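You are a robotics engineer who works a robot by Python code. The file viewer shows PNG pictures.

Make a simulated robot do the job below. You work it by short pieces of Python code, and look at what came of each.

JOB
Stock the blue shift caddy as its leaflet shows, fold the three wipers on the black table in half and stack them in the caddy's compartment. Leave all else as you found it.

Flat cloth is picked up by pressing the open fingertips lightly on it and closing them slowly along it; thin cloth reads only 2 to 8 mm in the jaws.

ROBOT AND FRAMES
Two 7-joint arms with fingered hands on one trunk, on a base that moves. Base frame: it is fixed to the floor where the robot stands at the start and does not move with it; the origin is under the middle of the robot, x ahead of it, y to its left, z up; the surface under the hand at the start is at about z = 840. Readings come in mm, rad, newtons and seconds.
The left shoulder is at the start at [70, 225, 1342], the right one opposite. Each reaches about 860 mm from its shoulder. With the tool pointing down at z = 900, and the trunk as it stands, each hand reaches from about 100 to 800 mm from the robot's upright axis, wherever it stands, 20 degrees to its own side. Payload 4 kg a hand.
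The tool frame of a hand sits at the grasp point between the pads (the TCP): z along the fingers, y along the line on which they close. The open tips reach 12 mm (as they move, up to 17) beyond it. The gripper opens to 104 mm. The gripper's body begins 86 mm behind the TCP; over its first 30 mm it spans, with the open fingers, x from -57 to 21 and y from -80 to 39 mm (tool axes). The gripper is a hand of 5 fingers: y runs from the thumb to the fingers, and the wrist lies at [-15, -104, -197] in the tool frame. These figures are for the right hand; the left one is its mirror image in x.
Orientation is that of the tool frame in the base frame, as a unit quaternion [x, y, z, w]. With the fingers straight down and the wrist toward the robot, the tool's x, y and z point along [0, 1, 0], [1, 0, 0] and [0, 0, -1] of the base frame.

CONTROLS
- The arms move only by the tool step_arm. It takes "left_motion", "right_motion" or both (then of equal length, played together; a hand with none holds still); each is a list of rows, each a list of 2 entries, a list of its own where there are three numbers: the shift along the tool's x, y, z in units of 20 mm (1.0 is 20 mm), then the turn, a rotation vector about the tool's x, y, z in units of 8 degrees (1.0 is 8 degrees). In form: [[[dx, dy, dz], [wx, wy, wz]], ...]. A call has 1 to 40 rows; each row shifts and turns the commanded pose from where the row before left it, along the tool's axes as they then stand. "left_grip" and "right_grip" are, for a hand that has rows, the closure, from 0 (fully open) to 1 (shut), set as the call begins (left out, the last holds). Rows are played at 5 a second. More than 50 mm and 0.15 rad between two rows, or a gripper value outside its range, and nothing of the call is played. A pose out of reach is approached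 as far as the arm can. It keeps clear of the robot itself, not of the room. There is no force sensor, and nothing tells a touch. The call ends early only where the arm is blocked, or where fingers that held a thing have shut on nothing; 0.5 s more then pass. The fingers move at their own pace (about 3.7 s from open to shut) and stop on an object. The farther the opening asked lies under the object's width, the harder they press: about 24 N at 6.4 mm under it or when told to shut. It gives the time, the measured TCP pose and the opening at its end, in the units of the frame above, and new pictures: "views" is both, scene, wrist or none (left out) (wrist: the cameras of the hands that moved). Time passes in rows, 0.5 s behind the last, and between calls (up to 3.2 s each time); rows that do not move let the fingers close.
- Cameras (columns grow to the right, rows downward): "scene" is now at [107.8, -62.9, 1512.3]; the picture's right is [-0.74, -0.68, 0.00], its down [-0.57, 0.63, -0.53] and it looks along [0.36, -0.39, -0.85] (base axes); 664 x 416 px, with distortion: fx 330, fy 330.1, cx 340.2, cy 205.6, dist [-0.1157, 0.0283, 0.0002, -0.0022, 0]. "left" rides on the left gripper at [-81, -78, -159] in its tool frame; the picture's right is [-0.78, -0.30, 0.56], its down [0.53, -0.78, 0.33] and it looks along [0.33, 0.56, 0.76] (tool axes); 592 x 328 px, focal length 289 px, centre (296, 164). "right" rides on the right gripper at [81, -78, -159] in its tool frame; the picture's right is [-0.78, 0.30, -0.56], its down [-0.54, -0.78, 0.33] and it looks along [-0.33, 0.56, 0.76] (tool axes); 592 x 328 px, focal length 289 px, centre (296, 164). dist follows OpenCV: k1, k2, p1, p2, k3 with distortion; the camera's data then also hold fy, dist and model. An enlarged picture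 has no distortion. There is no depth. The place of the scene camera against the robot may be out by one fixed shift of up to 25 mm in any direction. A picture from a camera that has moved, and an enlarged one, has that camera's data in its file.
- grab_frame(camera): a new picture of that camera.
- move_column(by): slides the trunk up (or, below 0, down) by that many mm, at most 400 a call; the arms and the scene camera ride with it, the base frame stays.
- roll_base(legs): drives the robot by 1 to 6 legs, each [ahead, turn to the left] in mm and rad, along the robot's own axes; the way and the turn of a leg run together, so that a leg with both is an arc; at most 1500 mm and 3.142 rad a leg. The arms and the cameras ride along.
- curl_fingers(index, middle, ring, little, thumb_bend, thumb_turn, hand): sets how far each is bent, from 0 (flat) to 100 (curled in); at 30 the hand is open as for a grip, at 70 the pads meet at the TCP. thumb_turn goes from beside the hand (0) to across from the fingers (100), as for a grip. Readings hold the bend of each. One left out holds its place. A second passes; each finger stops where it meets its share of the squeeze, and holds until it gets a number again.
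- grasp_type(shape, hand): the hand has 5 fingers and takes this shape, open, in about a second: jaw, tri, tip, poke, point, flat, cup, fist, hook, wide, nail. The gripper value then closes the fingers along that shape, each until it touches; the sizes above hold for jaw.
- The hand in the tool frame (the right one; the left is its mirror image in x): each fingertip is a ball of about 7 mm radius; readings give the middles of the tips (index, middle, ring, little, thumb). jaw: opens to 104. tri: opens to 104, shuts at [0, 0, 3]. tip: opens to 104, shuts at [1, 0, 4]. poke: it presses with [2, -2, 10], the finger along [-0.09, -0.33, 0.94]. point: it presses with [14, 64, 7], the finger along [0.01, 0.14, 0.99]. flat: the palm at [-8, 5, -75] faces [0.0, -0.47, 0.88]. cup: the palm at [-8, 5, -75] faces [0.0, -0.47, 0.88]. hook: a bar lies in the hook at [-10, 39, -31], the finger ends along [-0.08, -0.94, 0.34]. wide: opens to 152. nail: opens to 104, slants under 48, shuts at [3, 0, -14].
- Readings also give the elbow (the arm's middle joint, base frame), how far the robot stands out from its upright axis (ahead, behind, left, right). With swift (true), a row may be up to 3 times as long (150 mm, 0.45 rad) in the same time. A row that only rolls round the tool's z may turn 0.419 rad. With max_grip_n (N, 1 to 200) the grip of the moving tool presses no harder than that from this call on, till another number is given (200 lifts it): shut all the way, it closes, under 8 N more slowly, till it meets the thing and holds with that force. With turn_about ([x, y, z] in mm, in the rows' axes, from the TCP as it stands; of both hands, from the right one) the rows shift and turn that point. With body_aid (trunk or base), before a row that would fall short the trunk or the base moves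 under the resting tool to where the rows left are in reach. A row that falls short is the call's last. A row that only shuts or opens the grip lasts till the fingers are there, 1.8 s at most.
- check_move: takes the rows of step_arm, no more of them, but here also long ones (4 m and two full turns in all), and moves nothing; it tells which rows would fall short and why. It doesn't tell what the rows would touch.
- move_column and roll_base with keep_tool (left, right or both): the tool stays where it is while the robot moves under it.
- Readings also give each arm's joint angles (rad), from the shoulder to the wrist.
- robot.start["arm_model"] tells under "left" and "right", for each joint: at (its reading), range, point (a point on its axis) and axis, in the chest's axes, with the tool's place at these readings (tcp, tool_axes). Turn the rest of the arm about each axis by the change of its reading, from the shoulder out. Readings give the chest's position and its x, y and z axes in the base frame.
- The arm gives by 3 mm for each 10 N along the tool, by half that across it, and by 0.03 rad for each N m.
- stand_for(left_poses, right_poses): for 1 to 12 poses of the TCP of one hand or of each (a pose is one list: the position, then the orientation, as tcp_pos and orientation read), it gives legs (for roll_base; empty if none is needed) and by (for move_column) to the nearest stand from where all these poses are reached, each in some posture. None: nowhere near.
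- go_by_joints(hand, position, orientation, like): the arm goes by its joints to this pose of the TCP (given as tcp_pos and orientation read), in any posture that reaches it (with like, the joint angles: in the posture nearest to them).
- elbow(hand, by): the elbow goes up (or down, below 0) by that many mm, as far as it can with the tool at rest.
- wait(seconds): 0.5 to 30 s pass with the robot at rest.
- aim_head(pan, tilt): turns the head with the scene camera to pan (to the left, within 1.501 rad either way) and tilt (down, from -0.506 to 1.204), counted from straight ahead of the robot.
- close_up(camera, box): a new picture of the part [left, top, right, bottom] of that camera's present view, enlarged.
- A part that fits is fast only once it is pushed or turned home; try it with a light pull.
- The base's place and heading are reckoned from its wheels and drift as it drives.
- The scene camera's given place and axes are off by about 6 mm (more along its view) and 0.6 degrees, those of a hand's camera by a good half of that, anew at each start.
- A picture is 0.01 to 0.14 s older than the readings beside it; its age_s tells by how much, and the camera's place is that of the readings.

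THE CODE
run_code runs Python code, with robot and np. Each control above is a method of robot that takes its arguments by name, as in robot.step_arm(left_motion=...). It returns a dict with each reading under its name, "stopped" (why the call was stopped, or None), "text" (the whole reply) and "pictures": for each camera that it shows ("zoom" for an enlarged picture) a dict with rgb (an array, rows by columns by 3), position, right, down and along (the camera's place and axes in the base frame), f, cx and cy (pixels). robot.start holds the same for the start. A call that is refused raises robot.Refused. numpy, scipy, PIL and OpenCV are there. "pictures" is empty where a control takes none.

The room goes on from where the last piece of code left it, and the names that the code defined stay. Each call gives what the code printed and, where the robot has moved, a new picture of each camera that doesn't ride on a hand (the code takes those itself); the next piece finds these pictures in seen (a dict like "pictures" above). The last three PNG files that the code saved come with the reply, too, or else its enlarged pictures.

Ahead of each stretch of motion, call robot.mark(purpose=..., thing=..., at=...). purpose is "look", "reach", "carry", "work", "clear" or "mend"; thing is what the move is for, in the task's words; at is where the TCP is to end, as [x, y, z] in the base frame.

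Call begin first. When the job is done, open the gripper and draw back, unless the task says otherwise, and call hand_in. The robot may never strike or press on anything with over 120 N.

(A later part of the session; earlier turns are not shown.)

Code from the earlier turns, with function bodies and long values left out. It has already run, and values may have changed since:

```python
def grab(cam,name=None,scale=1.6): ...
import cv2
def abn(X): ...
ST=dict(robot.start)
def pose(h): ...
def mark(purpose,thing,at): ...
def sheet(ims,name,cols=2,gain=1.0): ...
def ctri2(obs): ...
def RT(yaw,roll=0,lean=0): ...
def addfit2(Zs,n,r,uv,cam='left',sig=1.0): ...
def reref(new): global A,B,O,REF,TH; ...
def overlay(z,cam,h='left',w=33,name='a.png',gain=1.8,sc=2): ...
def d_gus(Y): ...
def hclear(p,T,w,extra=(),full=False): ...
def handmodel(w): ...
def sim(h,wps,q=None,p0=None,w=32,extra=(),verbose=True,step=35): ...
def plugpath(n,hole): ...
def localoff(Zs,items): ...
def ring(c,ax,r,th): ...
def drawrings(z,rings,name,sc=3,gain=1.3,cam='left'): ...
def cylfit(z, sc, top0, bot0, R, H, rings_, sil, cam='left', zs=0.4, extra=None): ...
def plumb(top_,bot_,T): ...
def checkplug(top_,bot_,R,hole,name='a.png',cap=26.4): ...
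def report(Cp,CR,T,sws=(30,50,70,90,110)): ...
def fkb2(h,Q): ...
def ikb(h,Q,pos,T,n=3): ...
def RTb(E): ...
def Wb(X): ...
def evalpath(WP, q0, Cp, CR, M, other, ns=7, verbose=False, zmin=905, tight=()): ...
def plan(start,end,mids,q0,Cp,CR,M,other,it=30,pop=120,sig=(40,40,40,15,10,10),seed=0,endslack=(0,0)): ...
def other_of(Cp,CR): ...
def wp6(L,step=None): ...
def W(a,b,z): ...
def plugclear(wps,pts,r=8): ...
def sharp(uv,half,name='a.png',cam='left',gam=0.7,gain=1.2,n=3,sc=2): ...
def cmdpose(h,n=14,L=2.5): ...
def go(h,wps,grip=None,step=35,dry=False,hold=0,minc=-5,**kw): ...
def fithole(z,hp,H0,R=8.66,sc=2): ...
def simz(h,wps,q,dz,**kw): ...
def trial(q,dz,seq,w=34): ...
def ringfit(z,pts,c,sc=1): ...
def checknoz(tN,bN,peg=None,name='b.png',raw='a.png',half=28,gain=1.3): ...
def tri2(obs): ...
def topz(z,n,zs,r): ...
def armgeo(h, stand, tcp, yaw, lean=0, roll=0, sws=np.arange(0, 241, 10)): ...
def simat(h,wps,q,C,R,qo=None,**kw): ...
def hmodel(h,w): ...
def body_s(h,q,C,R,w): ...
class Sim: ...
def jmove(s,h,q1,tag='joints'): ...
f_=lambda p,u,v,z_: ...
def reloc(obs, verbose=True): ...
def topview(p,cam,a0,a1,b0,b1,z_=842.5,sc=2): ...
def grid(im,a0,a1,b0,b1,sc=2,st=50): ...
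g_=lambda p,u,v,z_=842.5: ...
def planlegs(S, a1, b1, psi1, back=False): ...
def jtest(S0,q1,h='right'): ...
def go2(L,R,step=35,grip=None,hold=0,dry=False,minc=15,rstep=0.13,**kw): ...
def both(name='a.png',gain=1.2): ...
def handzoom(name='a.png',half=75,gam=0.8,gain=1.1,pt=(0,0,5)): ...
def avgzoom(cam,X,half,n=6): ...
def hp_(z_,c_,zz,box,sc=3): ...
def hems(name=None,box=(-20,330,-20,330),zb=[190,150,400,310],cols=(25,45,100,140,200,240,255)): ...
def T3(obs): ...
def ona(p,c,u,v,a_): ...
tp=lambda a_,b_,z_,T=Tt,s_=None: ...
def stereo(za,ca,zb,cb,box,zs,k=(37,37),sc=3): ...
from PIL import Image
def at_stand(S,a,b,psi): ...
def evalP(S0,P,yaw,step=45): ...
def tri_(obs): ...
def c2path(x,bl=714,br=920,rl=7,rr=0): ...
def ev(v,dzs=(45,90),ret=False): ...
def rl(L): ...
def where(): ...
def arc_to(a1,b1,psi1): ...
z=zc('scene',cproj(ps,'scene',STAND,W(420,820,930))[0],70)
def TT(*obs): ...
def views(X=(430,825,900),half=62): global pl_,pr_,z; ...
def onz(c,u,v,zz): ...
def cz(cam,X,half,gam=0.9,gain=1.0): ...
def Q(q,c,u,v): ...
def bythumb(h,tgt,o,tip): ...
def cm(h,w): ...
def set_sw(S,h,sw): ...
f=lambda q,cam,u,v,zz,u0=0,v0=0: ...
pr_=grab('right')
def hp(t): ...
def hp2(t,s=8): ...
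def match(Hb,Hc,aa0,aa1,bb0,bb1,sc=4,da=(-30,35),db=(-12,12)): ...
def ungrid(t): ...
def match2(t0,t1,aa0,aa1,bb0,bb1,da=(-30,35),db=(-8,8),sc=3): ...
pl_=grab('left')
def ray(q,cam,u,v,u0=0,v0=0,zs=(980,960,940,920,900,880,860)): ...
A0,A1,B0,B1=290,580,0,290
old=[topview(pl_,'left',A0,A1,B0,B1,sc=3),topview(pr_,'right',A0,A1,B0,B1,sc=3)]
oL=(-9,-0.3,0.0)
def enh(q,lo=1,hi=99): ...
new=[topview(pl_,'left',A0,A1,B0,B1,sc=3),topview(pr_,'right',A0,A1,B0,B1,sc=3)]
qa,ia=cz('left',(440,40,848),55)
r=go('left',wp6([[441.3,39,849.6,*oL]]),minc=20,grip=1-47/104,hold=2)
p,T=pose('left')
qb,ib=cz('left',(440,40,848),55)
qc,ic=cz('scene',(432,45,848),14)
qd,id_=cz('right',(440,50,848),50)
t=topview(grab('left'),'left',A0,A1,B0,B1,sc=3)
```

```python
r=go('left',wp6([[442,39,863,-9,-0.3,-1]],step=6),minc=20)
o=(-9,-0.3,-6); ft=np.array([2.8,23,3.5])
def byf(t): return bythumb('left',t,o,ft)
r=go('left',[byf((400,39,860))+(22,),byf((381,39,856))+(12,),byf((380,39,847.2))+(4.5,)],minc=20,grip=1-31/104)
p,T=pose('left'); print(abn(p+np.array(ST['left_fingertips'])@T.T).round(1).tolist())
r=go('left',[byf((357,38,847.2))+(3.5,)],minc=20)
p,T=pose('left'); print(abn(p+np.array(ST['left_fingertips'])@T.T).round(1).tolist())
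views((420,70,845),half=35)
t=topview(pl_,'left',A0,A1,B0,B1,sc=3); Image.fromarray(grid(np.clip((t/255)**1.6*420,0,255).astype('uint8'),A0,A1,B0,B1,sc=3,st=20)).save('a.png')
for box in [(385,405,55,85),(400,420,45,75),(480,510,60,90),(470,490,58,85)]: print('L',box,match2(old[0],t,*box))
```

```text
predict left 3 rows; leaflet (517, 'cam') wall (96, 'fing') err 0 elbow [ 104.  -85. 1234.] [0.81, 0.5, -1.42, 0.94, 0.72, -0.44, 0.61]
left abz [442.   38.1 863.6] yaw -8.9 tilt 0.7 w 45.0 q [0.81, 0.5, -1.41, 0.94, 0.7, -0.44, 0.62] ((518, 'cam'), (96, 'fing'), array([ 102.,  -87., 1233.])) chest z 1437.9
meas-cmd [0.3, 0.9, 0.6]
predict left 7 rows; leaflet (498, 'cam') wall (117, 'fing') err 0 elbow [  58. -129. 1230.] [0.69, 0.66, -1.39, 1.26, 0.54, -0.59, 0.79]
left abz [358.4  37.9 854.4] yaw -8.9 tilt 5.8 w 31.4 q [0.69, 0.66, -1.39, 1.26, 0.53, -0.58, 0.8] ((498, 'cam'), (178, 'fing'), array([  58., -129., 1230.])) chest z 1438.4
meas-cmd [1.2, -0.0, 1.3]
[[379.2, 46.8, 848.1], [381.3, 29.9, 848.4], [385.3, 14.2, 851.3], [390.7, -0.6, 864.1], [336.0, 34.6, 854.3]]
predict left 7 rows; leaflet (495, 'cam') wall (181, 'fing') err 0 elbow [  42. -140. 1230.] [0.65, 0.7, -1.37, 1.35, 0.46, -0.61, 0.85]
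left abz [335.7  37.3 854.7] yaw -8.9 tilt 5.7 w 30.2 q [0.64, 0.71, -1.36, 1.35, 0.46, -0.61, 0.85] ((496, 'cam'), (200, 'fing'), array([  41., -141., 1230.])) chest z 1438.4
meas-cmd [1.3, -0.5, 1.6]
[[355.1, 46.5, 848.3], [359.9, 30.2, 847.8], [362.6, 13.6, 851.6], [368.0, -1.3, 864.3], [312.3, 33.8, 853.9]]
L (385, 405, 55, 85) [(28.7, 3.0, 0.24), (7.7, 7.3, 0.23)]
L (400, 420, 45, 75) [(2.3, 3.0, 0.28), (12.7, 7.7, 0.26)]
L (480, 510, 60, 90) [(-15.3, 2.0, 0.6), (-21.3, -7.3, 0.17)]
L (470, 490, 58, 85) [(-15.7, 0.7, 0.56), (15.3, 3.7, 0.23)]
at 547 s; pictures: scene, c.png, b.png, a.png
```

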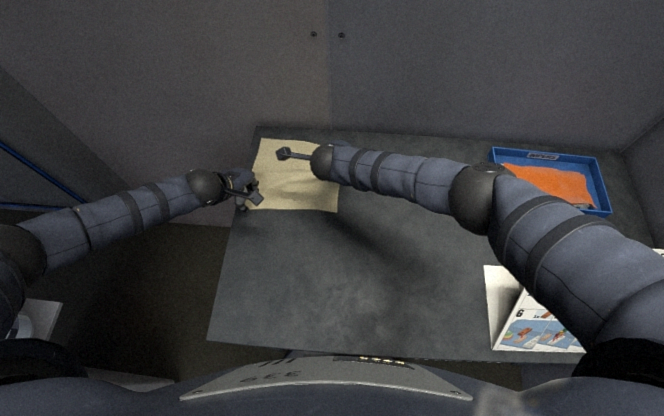

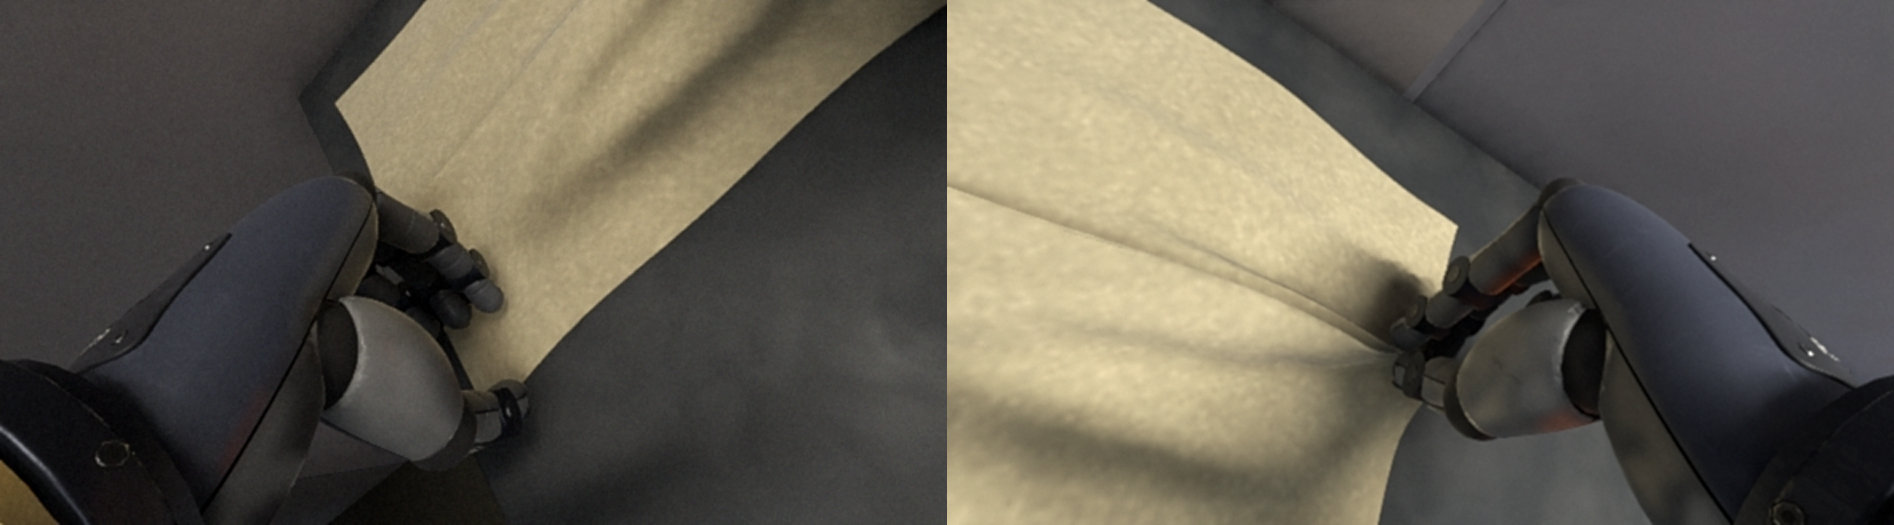

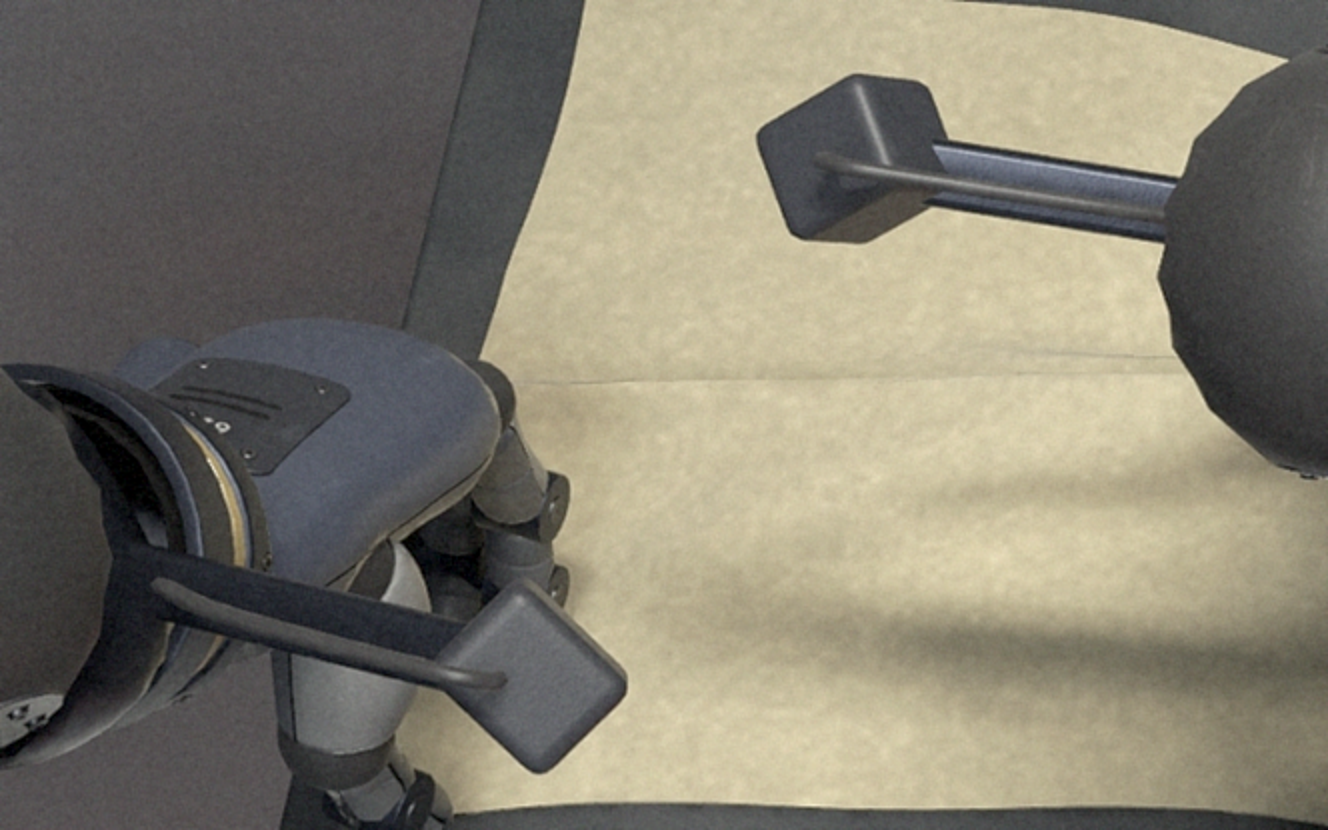

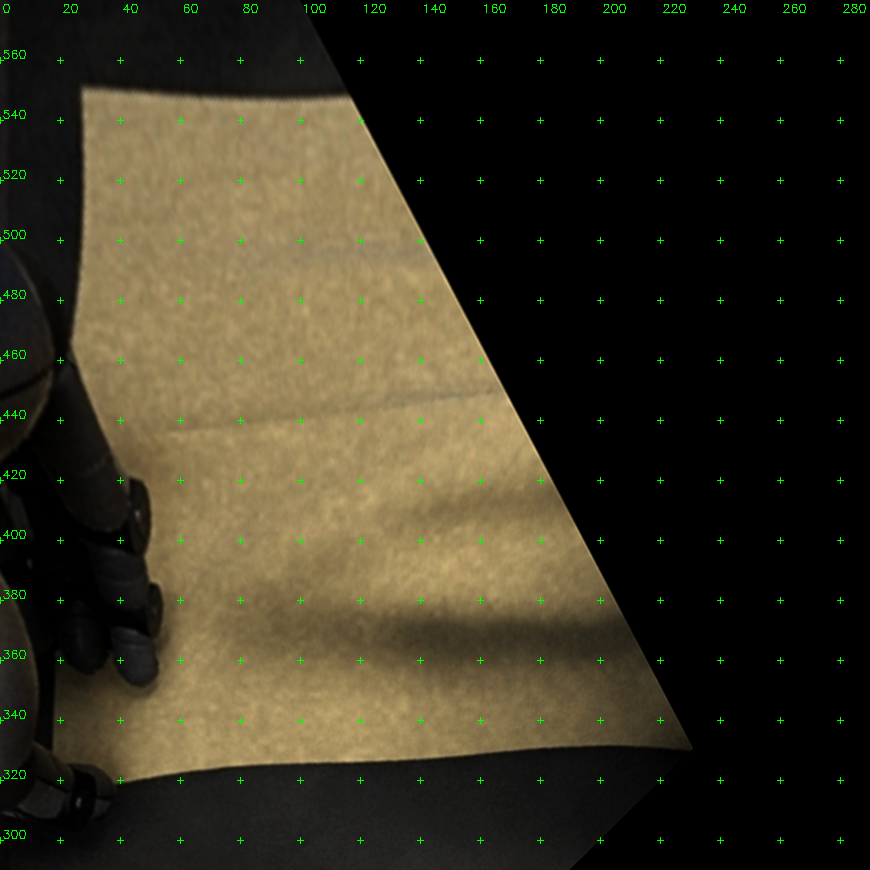

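```python
oL=(-9,-0.3,-0.3)
r=go('left',[byf((358,38,866))+(9,)]+wp6([[400,39,872,-9,-0.3,-2.5],[433,40,868,*oL]],step=25)+wp6([[433.5,40,858,*oL]],step=6),minc=20)
p,T=pose('left'); print(abn(p+np.array(ST['left_fingertips'])@T.T).round(1).tolist(),ST['left_fingertips'])
qa,ia=cz('left',(435,35,848),50); qc,ic=cz('scene',(432,45,848),14)
sheet([cv2.resize(np.clip((q['rgb']/255)**1.2*360,0,255).astype('uint8'),(947,525),interpolation=cv2.INTER_CUBIC) for q in (qa,qc)],'b.png',cols=2)
pl_=grab('left'); t=topview(pl_,'left',A0,A1,B0,B1,sc=3); Image.fromarray(grid(np.clip((t/255)**1.6*420,0,255).astype('uint8'),A0,A1,B0,B1,sc=3,st=20)).save('a.png')
for box in [(385,405,55,85),(400,420,45,75),(480,510,60,90),(470,490,58,85)]: print('L',box,match2(old[0],t,*box))
```

```text
predict left 10 rows; leaflet (494, 'cam') wall (105, 'fing') err 0 elbow [  95.  -89. 1229.] [0.78, 0.51, -1.4, 0.97, 0.64, -0.43, 0.66]
left abz [434.5  39.8 858.7] yaw -9.0 tilt 0.3 w 32.1 q [0.78, 0.51, -1.4, 0.96, 0.65, -0.42, 0.66] ((515, 'cam'), (104, 'fing'), array([  96.,  -89., 1230.])) chest z 1438.6
meas-cmd [1.0, -0.1, 0.7]
[[456.0, 49.4, 855.3], [459.1, 32.8, 854.1], [461.6, 16.2, 857.8], [465.7, 1.1, 870.8], [411.2, 36.3, 855.6]] [[-6.1, 22.8, 3.3], [10.7, 23.3, 4.6], [27.5, 23.1, 0.9], [43.1, 24.8, -12.0], [-0.2, -23.5, 3.2]]
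L (385, 405, 55, 85) [(4.7, 4.0, 0.66), (-10.7, -2.3, 0.24)]
L (400, 420, 45, 75) [(3.3, 3.3, 0.51), (-3.7, 8.0, 0.25)]
L (480, 510, 60, 90) [(-15.3, 1.7, 0.66), (-6.7, 2.0, 0.21)]
L (470, 490, 58, 85) [(-15.0, 0.7, 0.63), (11.3, 3.3, 0.27)]
at 549 s; pictures: scene, b.png, a.png
```

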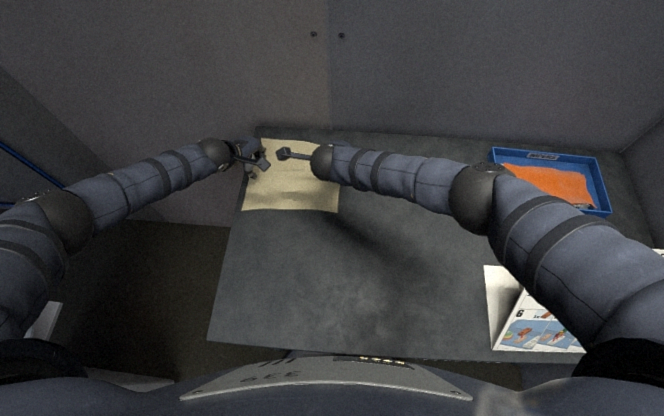

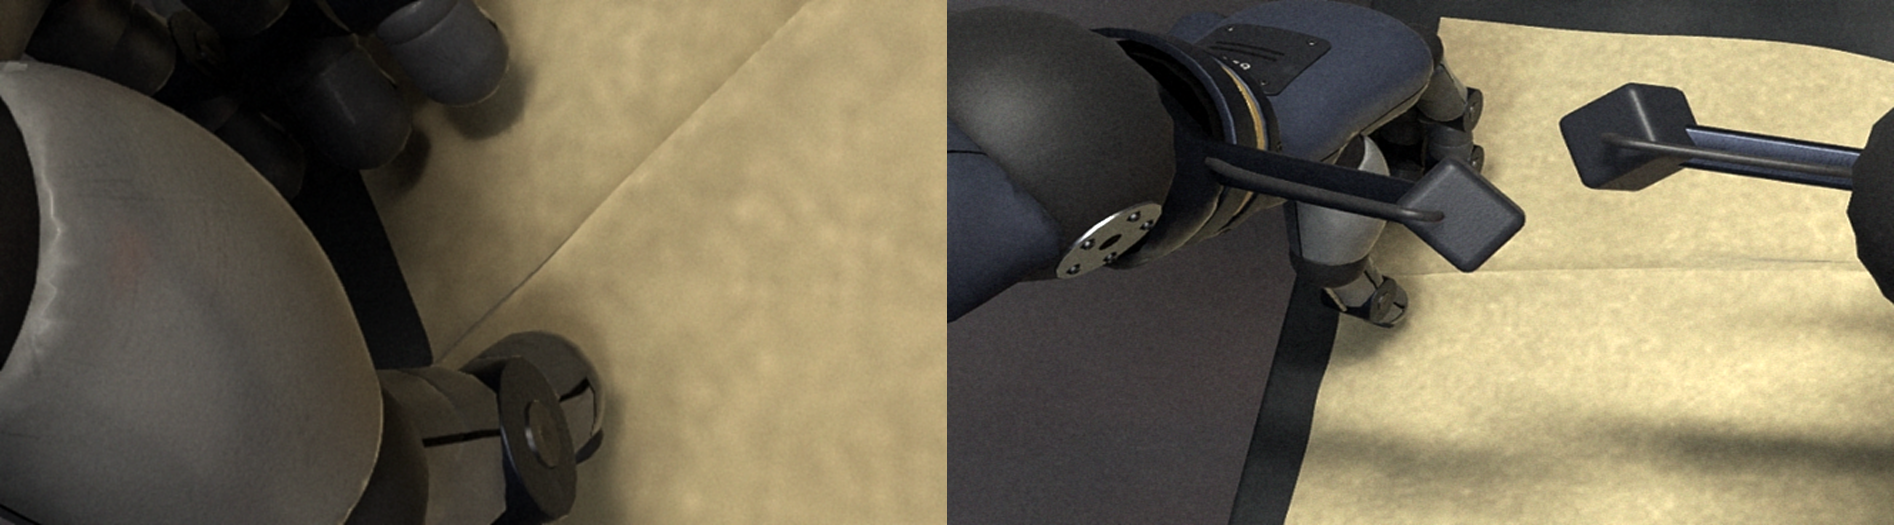

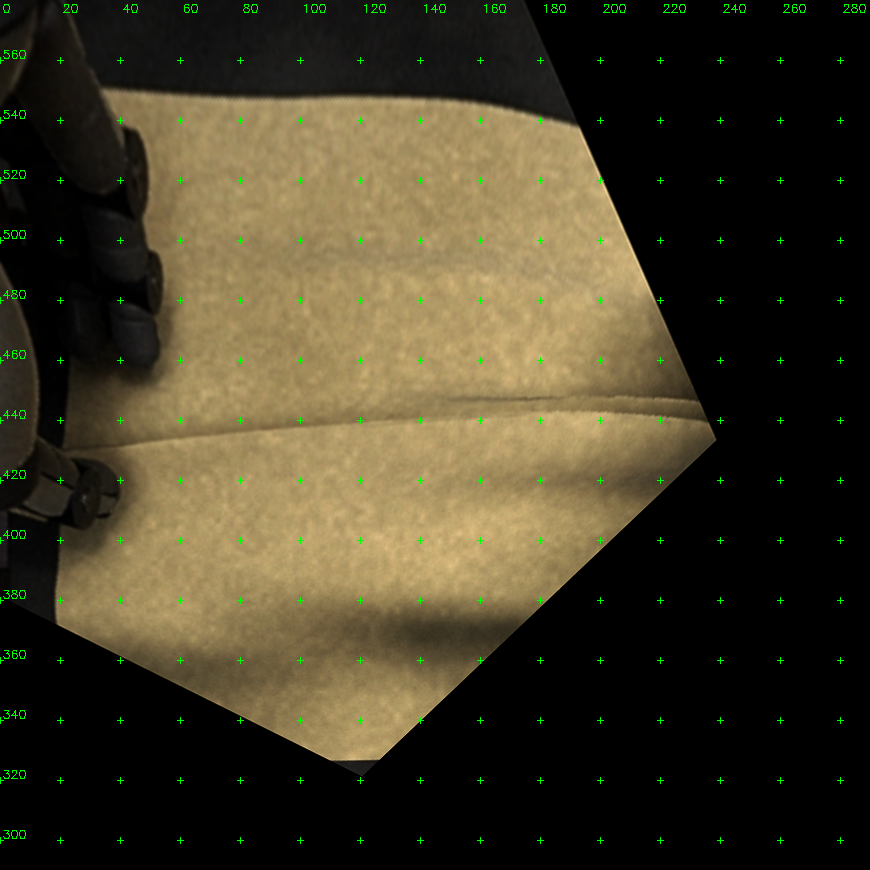

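```python
r=go('left',wp6([[428,40,866,-9,-0.3,-2]],step=10)+[byf((375,38,862))+(28,),byf((353,37,855))+(16,),byf((352,37,847.2))+(4.5,),byf((333,36,847.2))+(3.5,)],minc=20)
p,T=pose('left'); print(abn(p+np.array(ST['left_fingertips'])@T.T).round(1).tolist())
views((420,70,845),half=35)
t=topview(pl_,'left',A0,A1,B0,B1,sc=3); Image.fromarray(grid(np.clip((t/255)**1.6*420,0,255).astype('uint8'),A0,A1,B0,B1,sc=3,st=20)).save('a.png')
```

```text
predict left 14 rows; leaflet (494, 'cam') wall (109, 'fing') err 0 elbow [  25. -151. 1230.] [0.6, 0.75, -1.36, 1.43, 0.39, -0.62, 0.91]
left abz [311.6  35.1 854.6] yaw -8.9 tilt 5.6 w 32.5 q [0.59, 0.75, -1.35, 1.44, 0.39, -0.62, 0.92] ((493, 'cam'), (224, 'fing'), array([  24., -152., 1230.])) chest z 1438.6
meas-cmd [1.3, -0.3, 1.5]
[[332.8, 44.5, 849.1], [335.8, 28.0, 847.8], [338.5, 11.4, 851.6], [343.9, -3.5, 864.3], [288.2, 31.6, 853.7]]
at 552 s; pictures: scene, c.png, b.png, a.png
```

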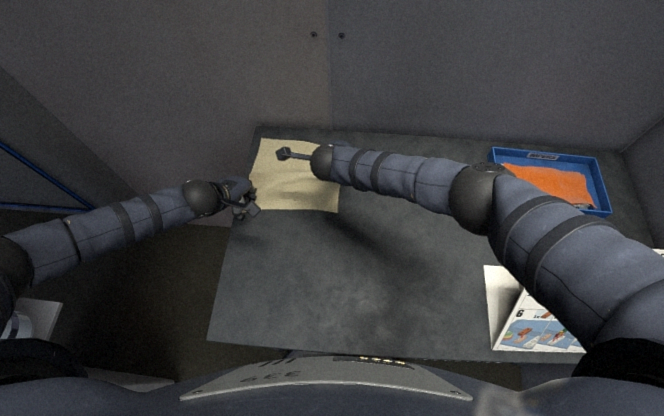

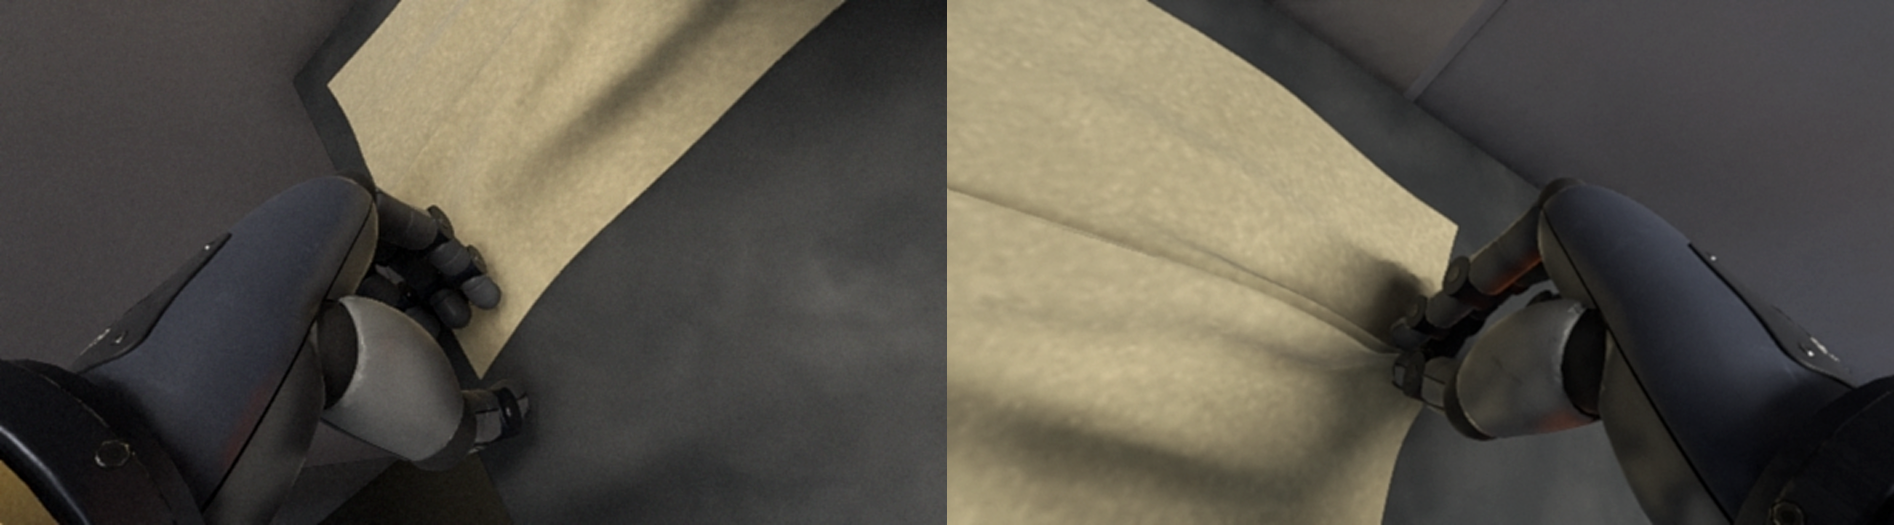

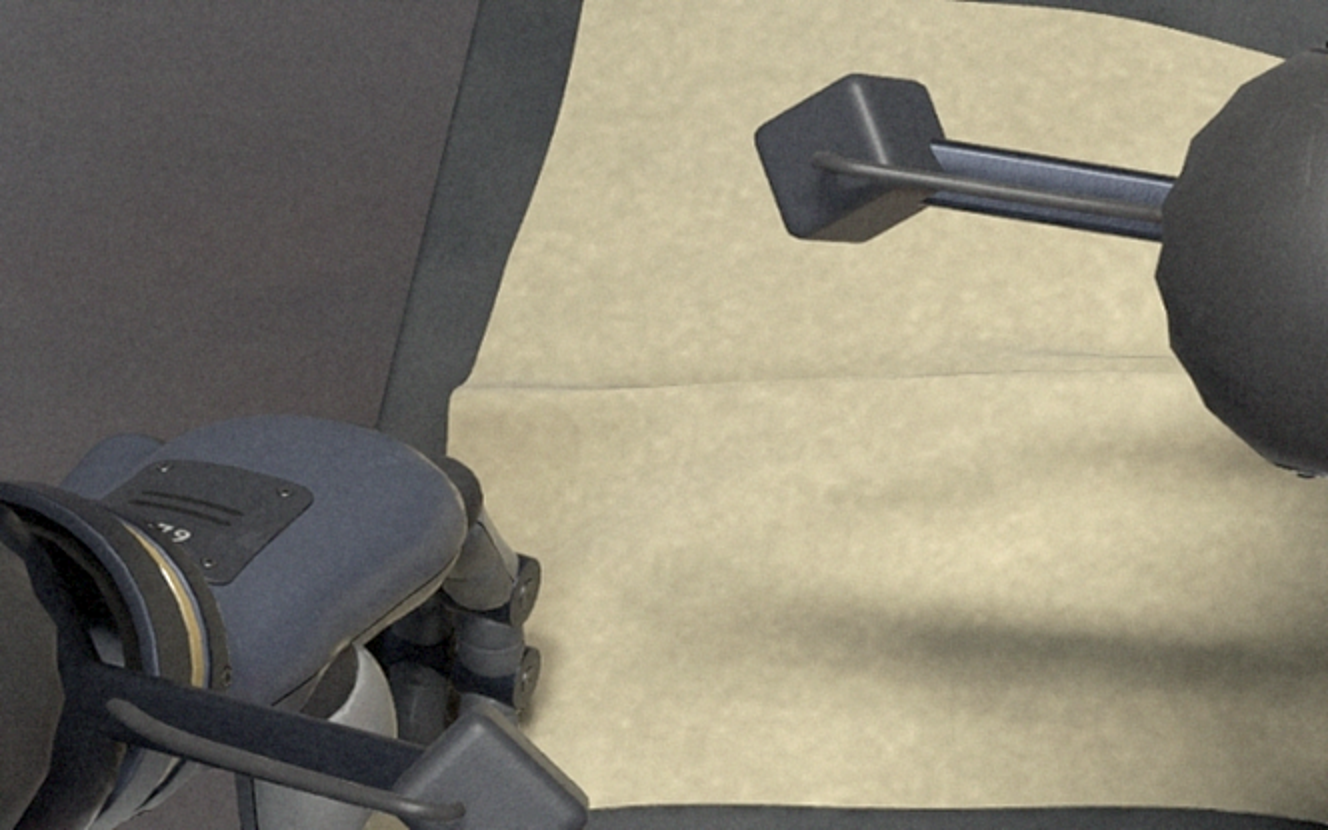

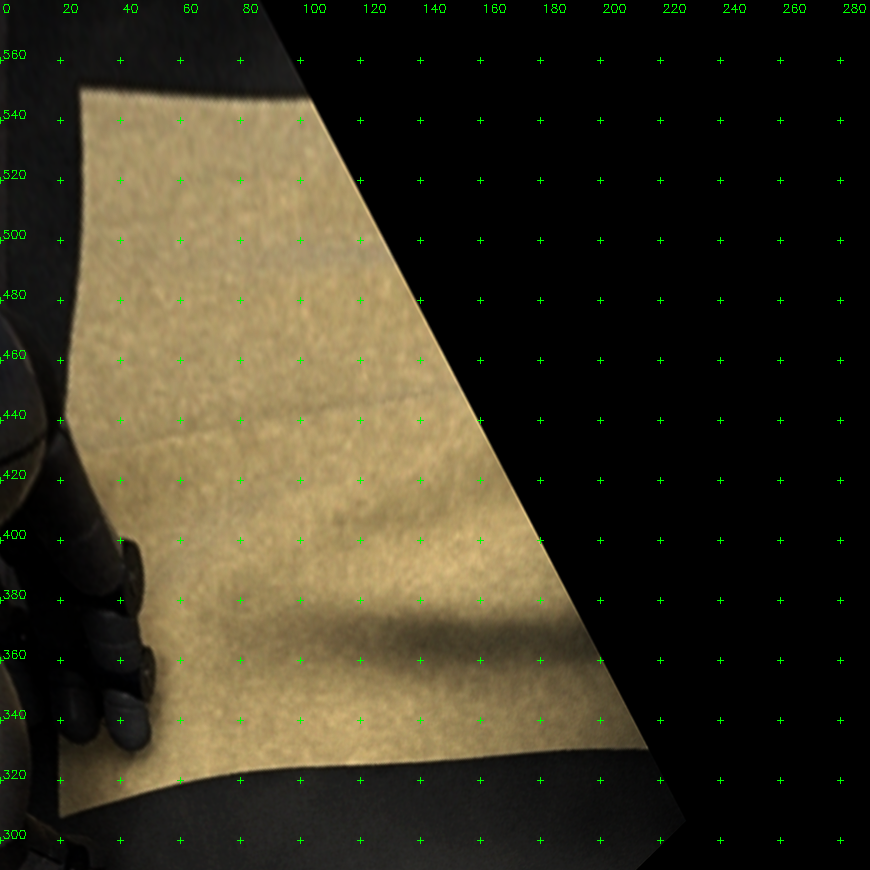

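```python
oL=(-3,-0.3,-0.3)
r=go('left',[byf((334,36,866))+(9,)]+wp6([[385,38,874,-6,-0.3,-2.5],[421,39,870,*oL]],step=25)+wp6([[421,39,862,*oL]],step=6),minc=20,grip=1-21/104)
p,T=pose('left'); print(abn(p+np.array(ST['left_fingertips'])@T.T).round(1).tolist(),ST['left_fingertips'])
views((425,45,848),half=22)
qa,ia=cz('left',(425,35,848),50)
t=topview(pl_,'left',A0,A1,B0,B1,sc=3); t2=topview(z,'scene',A0,A1,B0,B1,sc=3)
sheet([grid(np.clip((i/255)**1.6*420,0,255).astype('uint8'),A0,A1,B0,B1,sc=3,st=20)[300:640,:480] for i in (t,t2)],'a.png',cols=2)
Image.fromarray(np.clip((qa['rgb']/255)**1.2*360,0,255).astype('uint8')).resize((1184,656),Image.BICUBIC).save('c.png')
for box in [(385,405,55,85),(400,420,45,75),(480,510,60,90),(470,490,58,85)]: print('L',box,match2(old[0],t,*box))
```

```text
predict left 10 rows; leaflet (492, 'cam') wall (121, 'fing') err 0 elbow [  80.  -97. 1221.] [0.72, 0.54, -1.32, 1.07, 0.45, -0.54, 0.87]
left abz [422.6  37.8 863.2] yaw -3.1 tilt 0.2 w 20.5 q [0.72, 0.54, -1.32, 1.07, 0.45, -0.53, 0.87] ((505, 'cam'), (120, 'fing'), array([  80.,  -97., 1222.])) chest z 1439.0
meas-cmd [1.9, 0.6, 1.2]
[[440.8, 44.2, 859.3], [440.4, 28.0, 859.0], [441.8, 10.5, 861.9], [444.4, -4.6, 875.8], [404.8, 36.6, 859.7]] [[-5.4, 18.6, 3.9], [10.7, 17.3, 4.2], [28.3, 17.7, 1.4], [43.6, 19.5, -12.5], [0.2, -17.8, 3.5]]
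L (385, 405, 55, 85) [(3.0, 4.7, 0.52), (-12.0, -1.3, 0.24)]
L (400, 420, 45, 75) [(2.0, 3.3, 0.44), (-5.3, 8.0, 0.23)]
L (480, 510, 60, 90) [(-15.3, 2.0, 0.69), (26.7, -2.7, 0.21)]
L (470, 490, 58, 85) [(-15.3, 0.7, 0.63), (-29.0, -6.3, 0.22)]
at 555 s; pictures: scene, b.png, a.png, c.png
```

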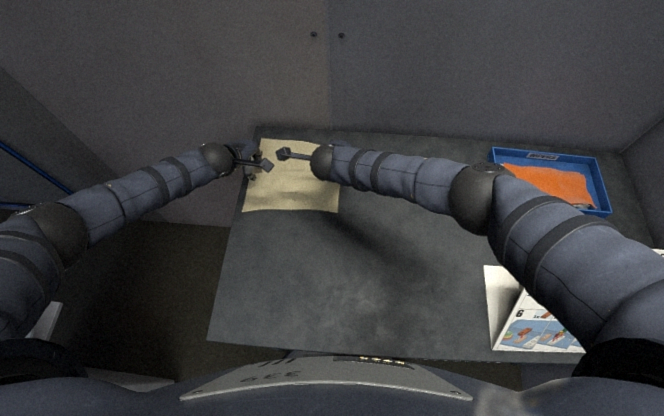

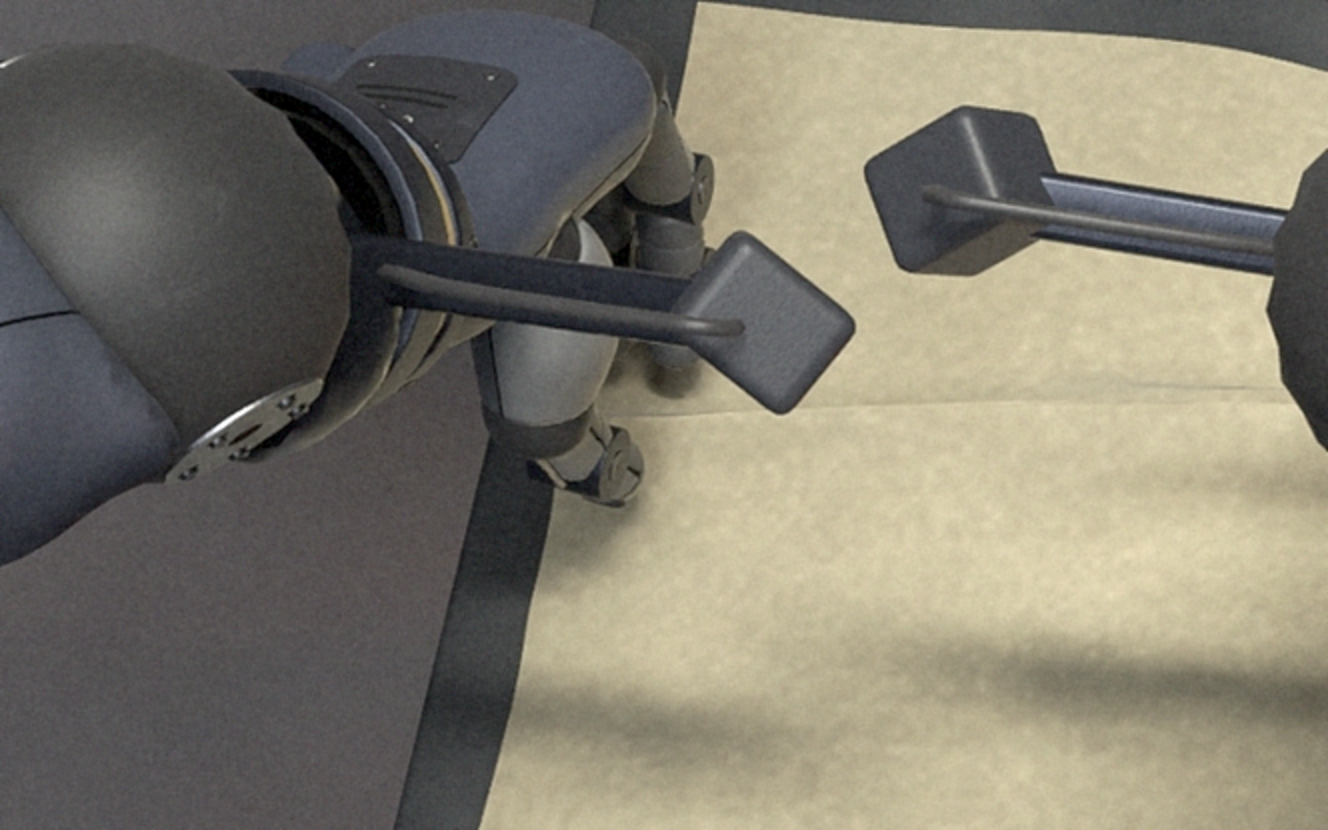

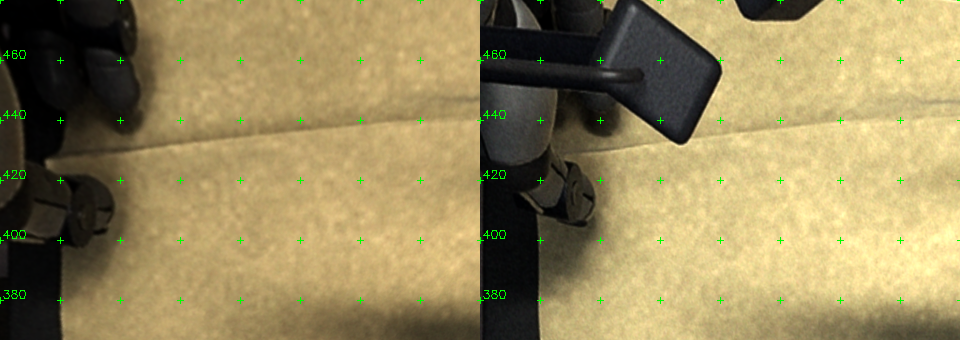

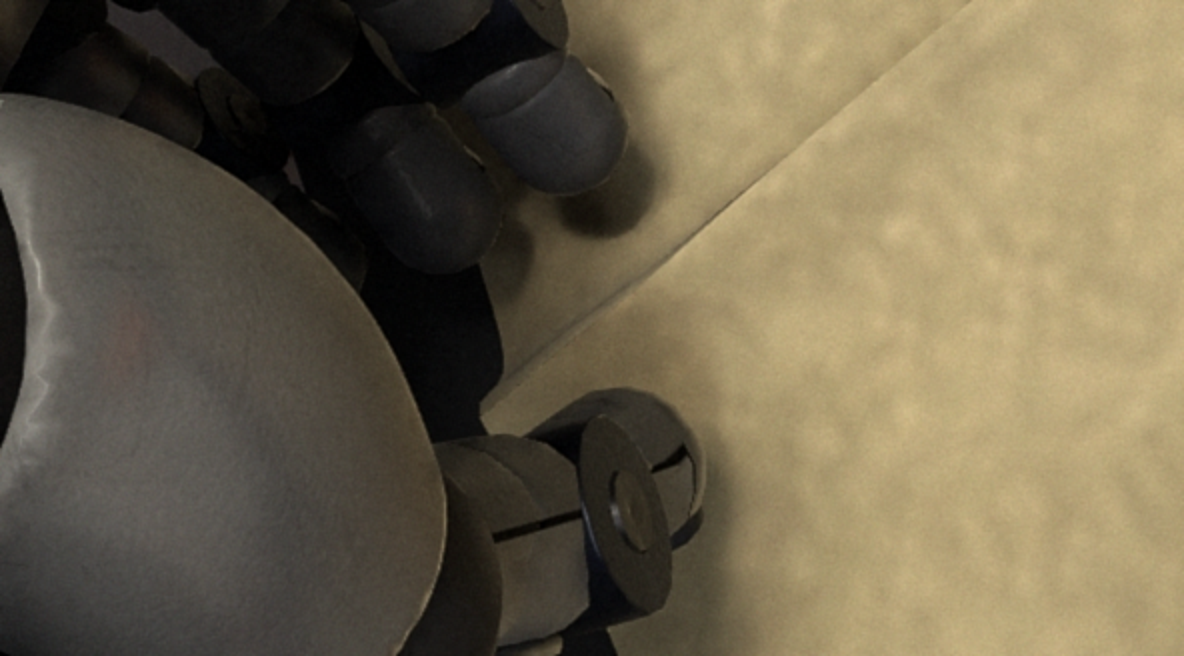

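```python
r=go('left',wp6([[422.3,41,857,*oL]],step=3),minc=20,grip=1-15.5/104)
r=go('left',wp6([[422.3,41,849.9,*oL]],step=4),minc=20)
p,T=pose('left'); print(abn(p+np.array(ST['left_fingertips'])@T.T).round(1).tolist(),ST['left_fingertips'])
qa,ia=cz('left',(425,38,848),45)
Image.fromarray(np.clip((qa['rgb']/255)**1.0*330,0,255).astype('uint8')).resize((1184,656),Image.BICUBIC).save('c.png')
```

```text
predict left 2 rows; leaflet (503, 'cam') wall (120, 'fing') err 0 elbow [  82.  -92. 1219.] [0.72, 0.52, -1.32, 1.04, 0.45, -0.53, 0.87]
left abz [423.9  40.7 858.8] yaw -3.1 tilt 0.2 w 17.7 q [0.72, 0.52, -1.32, 1.04, 0.45, -0.52, 0.86] ((503, 'cam'), (119, 'fing'), array([  82.,  -92., 1220.])) chest z 1439.0
meas-cmd [1.6, -0.3, 1.8]
predict left 2 rows; leaflet (503, 'cam') wall (120, 'fing') err 0 elbow [  82.  -87. 1217.] [0.71, 0.51, -1.32, 1.01, 0.44, -0.51, 0.86]
left abz [424.   40.3 852.5] yaw -3.1 tilt 0.2 w 15.0 q [0.71, 0.51, -1.32, 1.01, 0.44, -0.5, 0.86] ((505, 'cam'), (119, 'fing'), array([  82.,  -88., 1218.])) chest z 1439.1
meas-cmd [1.8, 0.1, 2.6]
[[437.8, 46.8, 848.7], [439.3, 30.2, 848.3], [440.7, 13.3, 851.3], [444.8, -1.5, 865.2], [408.1, 38.9, 849.2]] [[-5.8, 14.1, 3.8], [10.9, 14.7, 4.2], [27.8, 15.2, 1.3], [42.9, 18.5, -12.6], [0.5, -15.9, 3.3]]
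at 557 s; pictures: scene, c.png
```

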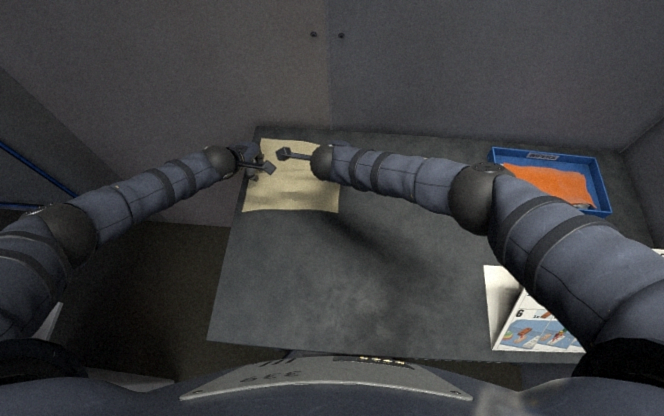

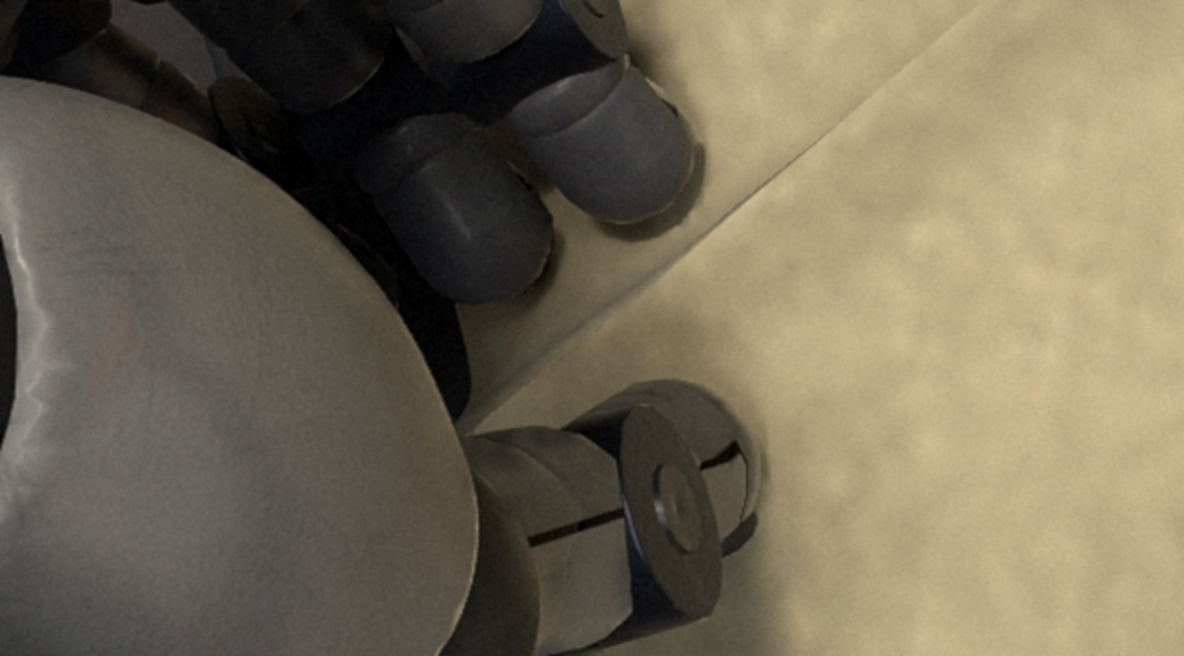

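```python
r=go('left',wp6([[420.8,41,849.8,*oL]],step=0.6),minc=20,grip=1.0,hold=4,max_grip_n=9)
p,T=pose('left'); print(abn(p+np.array(ST['left_fingertips'])@T.T).round(1).tolist(),ST['left_fingertips'])
qa,ia=cz('left',(423,40,848),45)
Image.fromarray(np.clip((qa['rgb']/255)**1.0*330,0,255).astype('uint8')).resize((1184,656),Image.BICUBIC).save('c.png')
```

```text
predict left 7 rows; leaflet (503, 'cam') wall (121, 'fing') err 0 elbow [  81.  -87. 1216.] [0.71, 0.51, -1.32, 1.01, 0.44, -0.51, 0.87]
left abz [423.3  41.4 853.1] yaw -3.1 tilt 0.2 w 0.0 q [0.71, 0.51, -1.31, 1.02, 0.44, -0.5, 0.87] ((503, 'cam'), (119, 'fing'), array([  81.,  -88., 1217.])) chest z 1439.0
meas-cmd [2.3, -1.2, 3.3]
[[429.3, 47.4, 848.5], [429.3, 30.8, 848.6], [423.6, 13.1, 853.4], [427.4, -1.1, 865.9], [415.7, 41.2, 848.5]] [[-5.7, 6.3, 4.6], [10.8, 5.4, 4.5], [28.2, -1.3, -0.2], [42.6, 1.8, -12.7], [-0.3, -7.6, 4.6]]
at 559 s; pictures: scene, c.png
```

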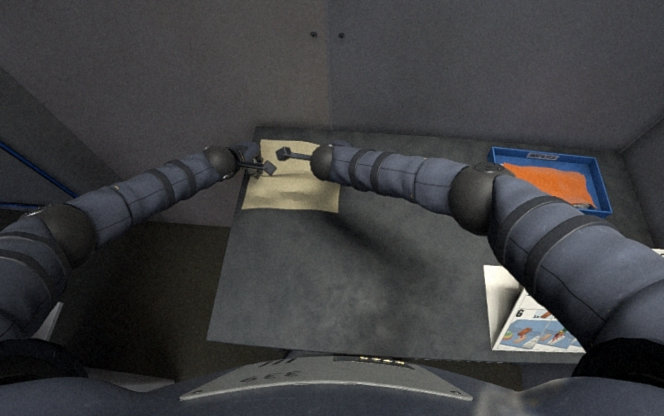

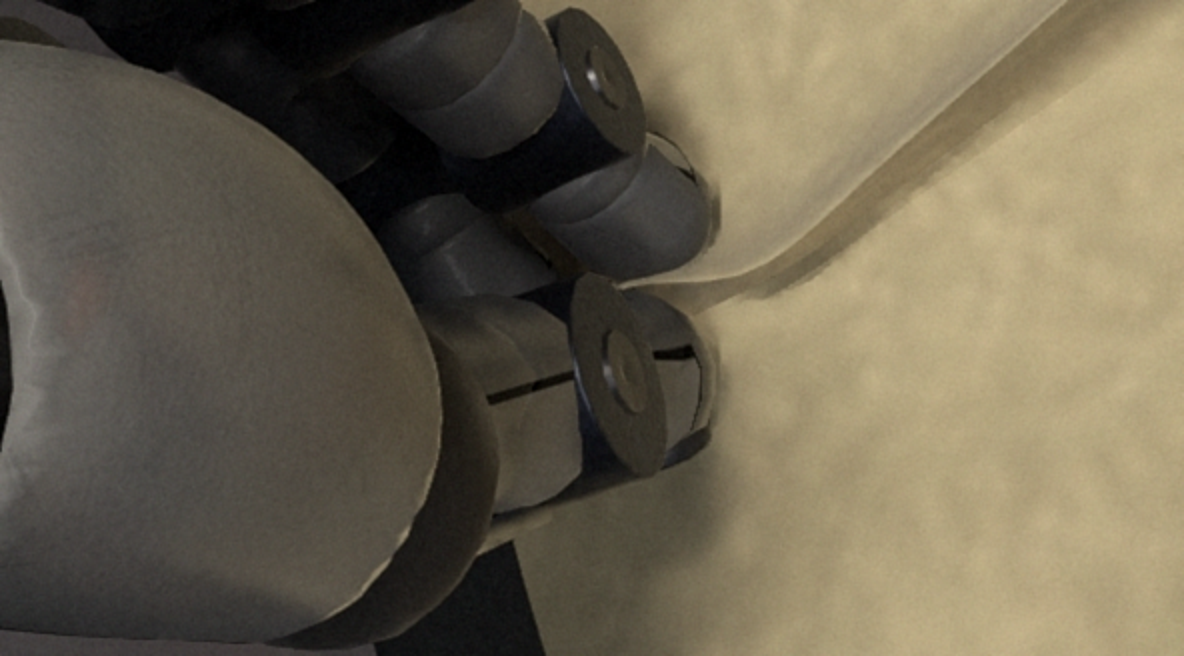

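```python
mark('carry','beige wiper',W(421,41,872))
r=go('left',wp6([[421,41,854,*oL]],step=1.5)+wp6([[422,41,871,-4,0.5,-0.3]],step=4),minc=20)
print(ST['left_fingertips'])
handzoom('a.png',half=70,gain=1.25)
```

```text
predict left 8 rows; leaflet (503, 'cam') wall (120, 'fing') err 0 elbow [  80. -102. 1227.] [0.73, 0.56, -1.32, 1.1, 0.49, -0.54, 0.84]
left abz [423.7  40.  872.5] yaw -4.1 tilt 0.8 w 0.0 q [0.73, 0.56, -1.32, 1.1, 0.49, -0.53, 0.83] ((507, 'cam'), (118, 'fing'), array([  80., -103., 1227.])) chest z 1439.0
meas-cmd [1.9, 0.3, 1.5]
[[-5.7, 6.3, 4.6], [10.8, 5.4, 4.5], [28.2, -1.3, -0.2], [42.6, 1.8, -12.7], [-0.3, -7.6, 4.6]]
at 561 s; pictures: scene, a.png
```

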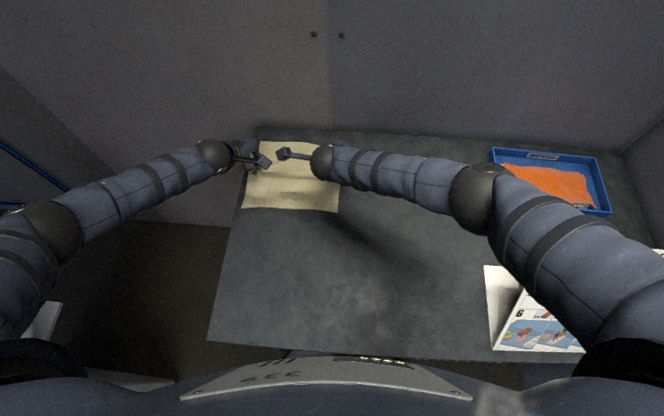

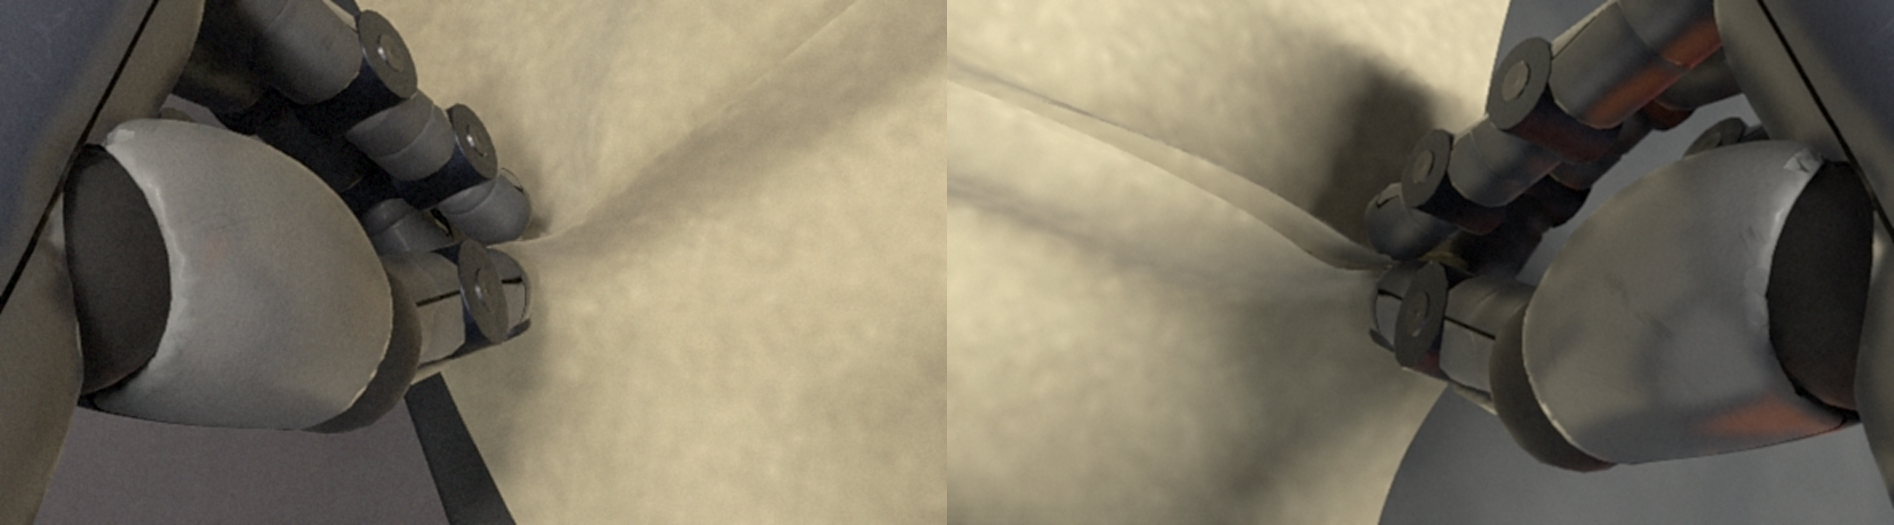

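```python
mark('carry','beige wiper',W(395,167,1060))
L=wp6([[423,40.5,930,-5,2,0]],step=10)+wp6([[421,40,985,-6,4,0]],step=12)
R=wp6([[429,249,931,-8,0,0.2]],step=10)+wp6([[427,248.5,985,-8,0,0]],step=12)
r=go2(L,R,minc=20)
views((425,145,925),half=70)
```

```text
11 rows; predicted {'left': ([515, 123, -1, 239, 100, 24, 98], 82, [0.85, 0.77, -1.3, 1.47, 0.69, -0.72, 0.77]), 'right': ([123, 119, -1, 172, 42, 30, 44], 76, [1.03, 0.14, -1.59, 1.25, 0.41, -1.26, 1.58])} err 0
left [421.8, 39.3, 986.4] w 0.0 sw 82 [0.86, 0.77, -1.31, 1.47, 0.7, -0.72, 0.77] meas-cmd [1.0, 0.3, 1.4] [[-5.7, 6.3, 4.6], [10.8, 5.4, 4.5], [28.2, -1.3, -0.2], [42.6, 1.8, -12.7], [-0.3, -7.6, 4.6]]
right [427.1, 249.1, 984.7] w 0.0 sw 75 [1.02, 0.14, -1.58, 1.25, 0.4, -1.27, 1.57] meas-cmd [-0.1, -0.6, -0.3] [[6.8, 3.8, 4.4], [-10.6, 7.4, 4.3], [-29.3, -0.3, 0.9], [-41.9, 1.3, -11.6], [0.3, -8.6, 2.9]]
at 565 s; pictures: scene, c.png, b.png
```

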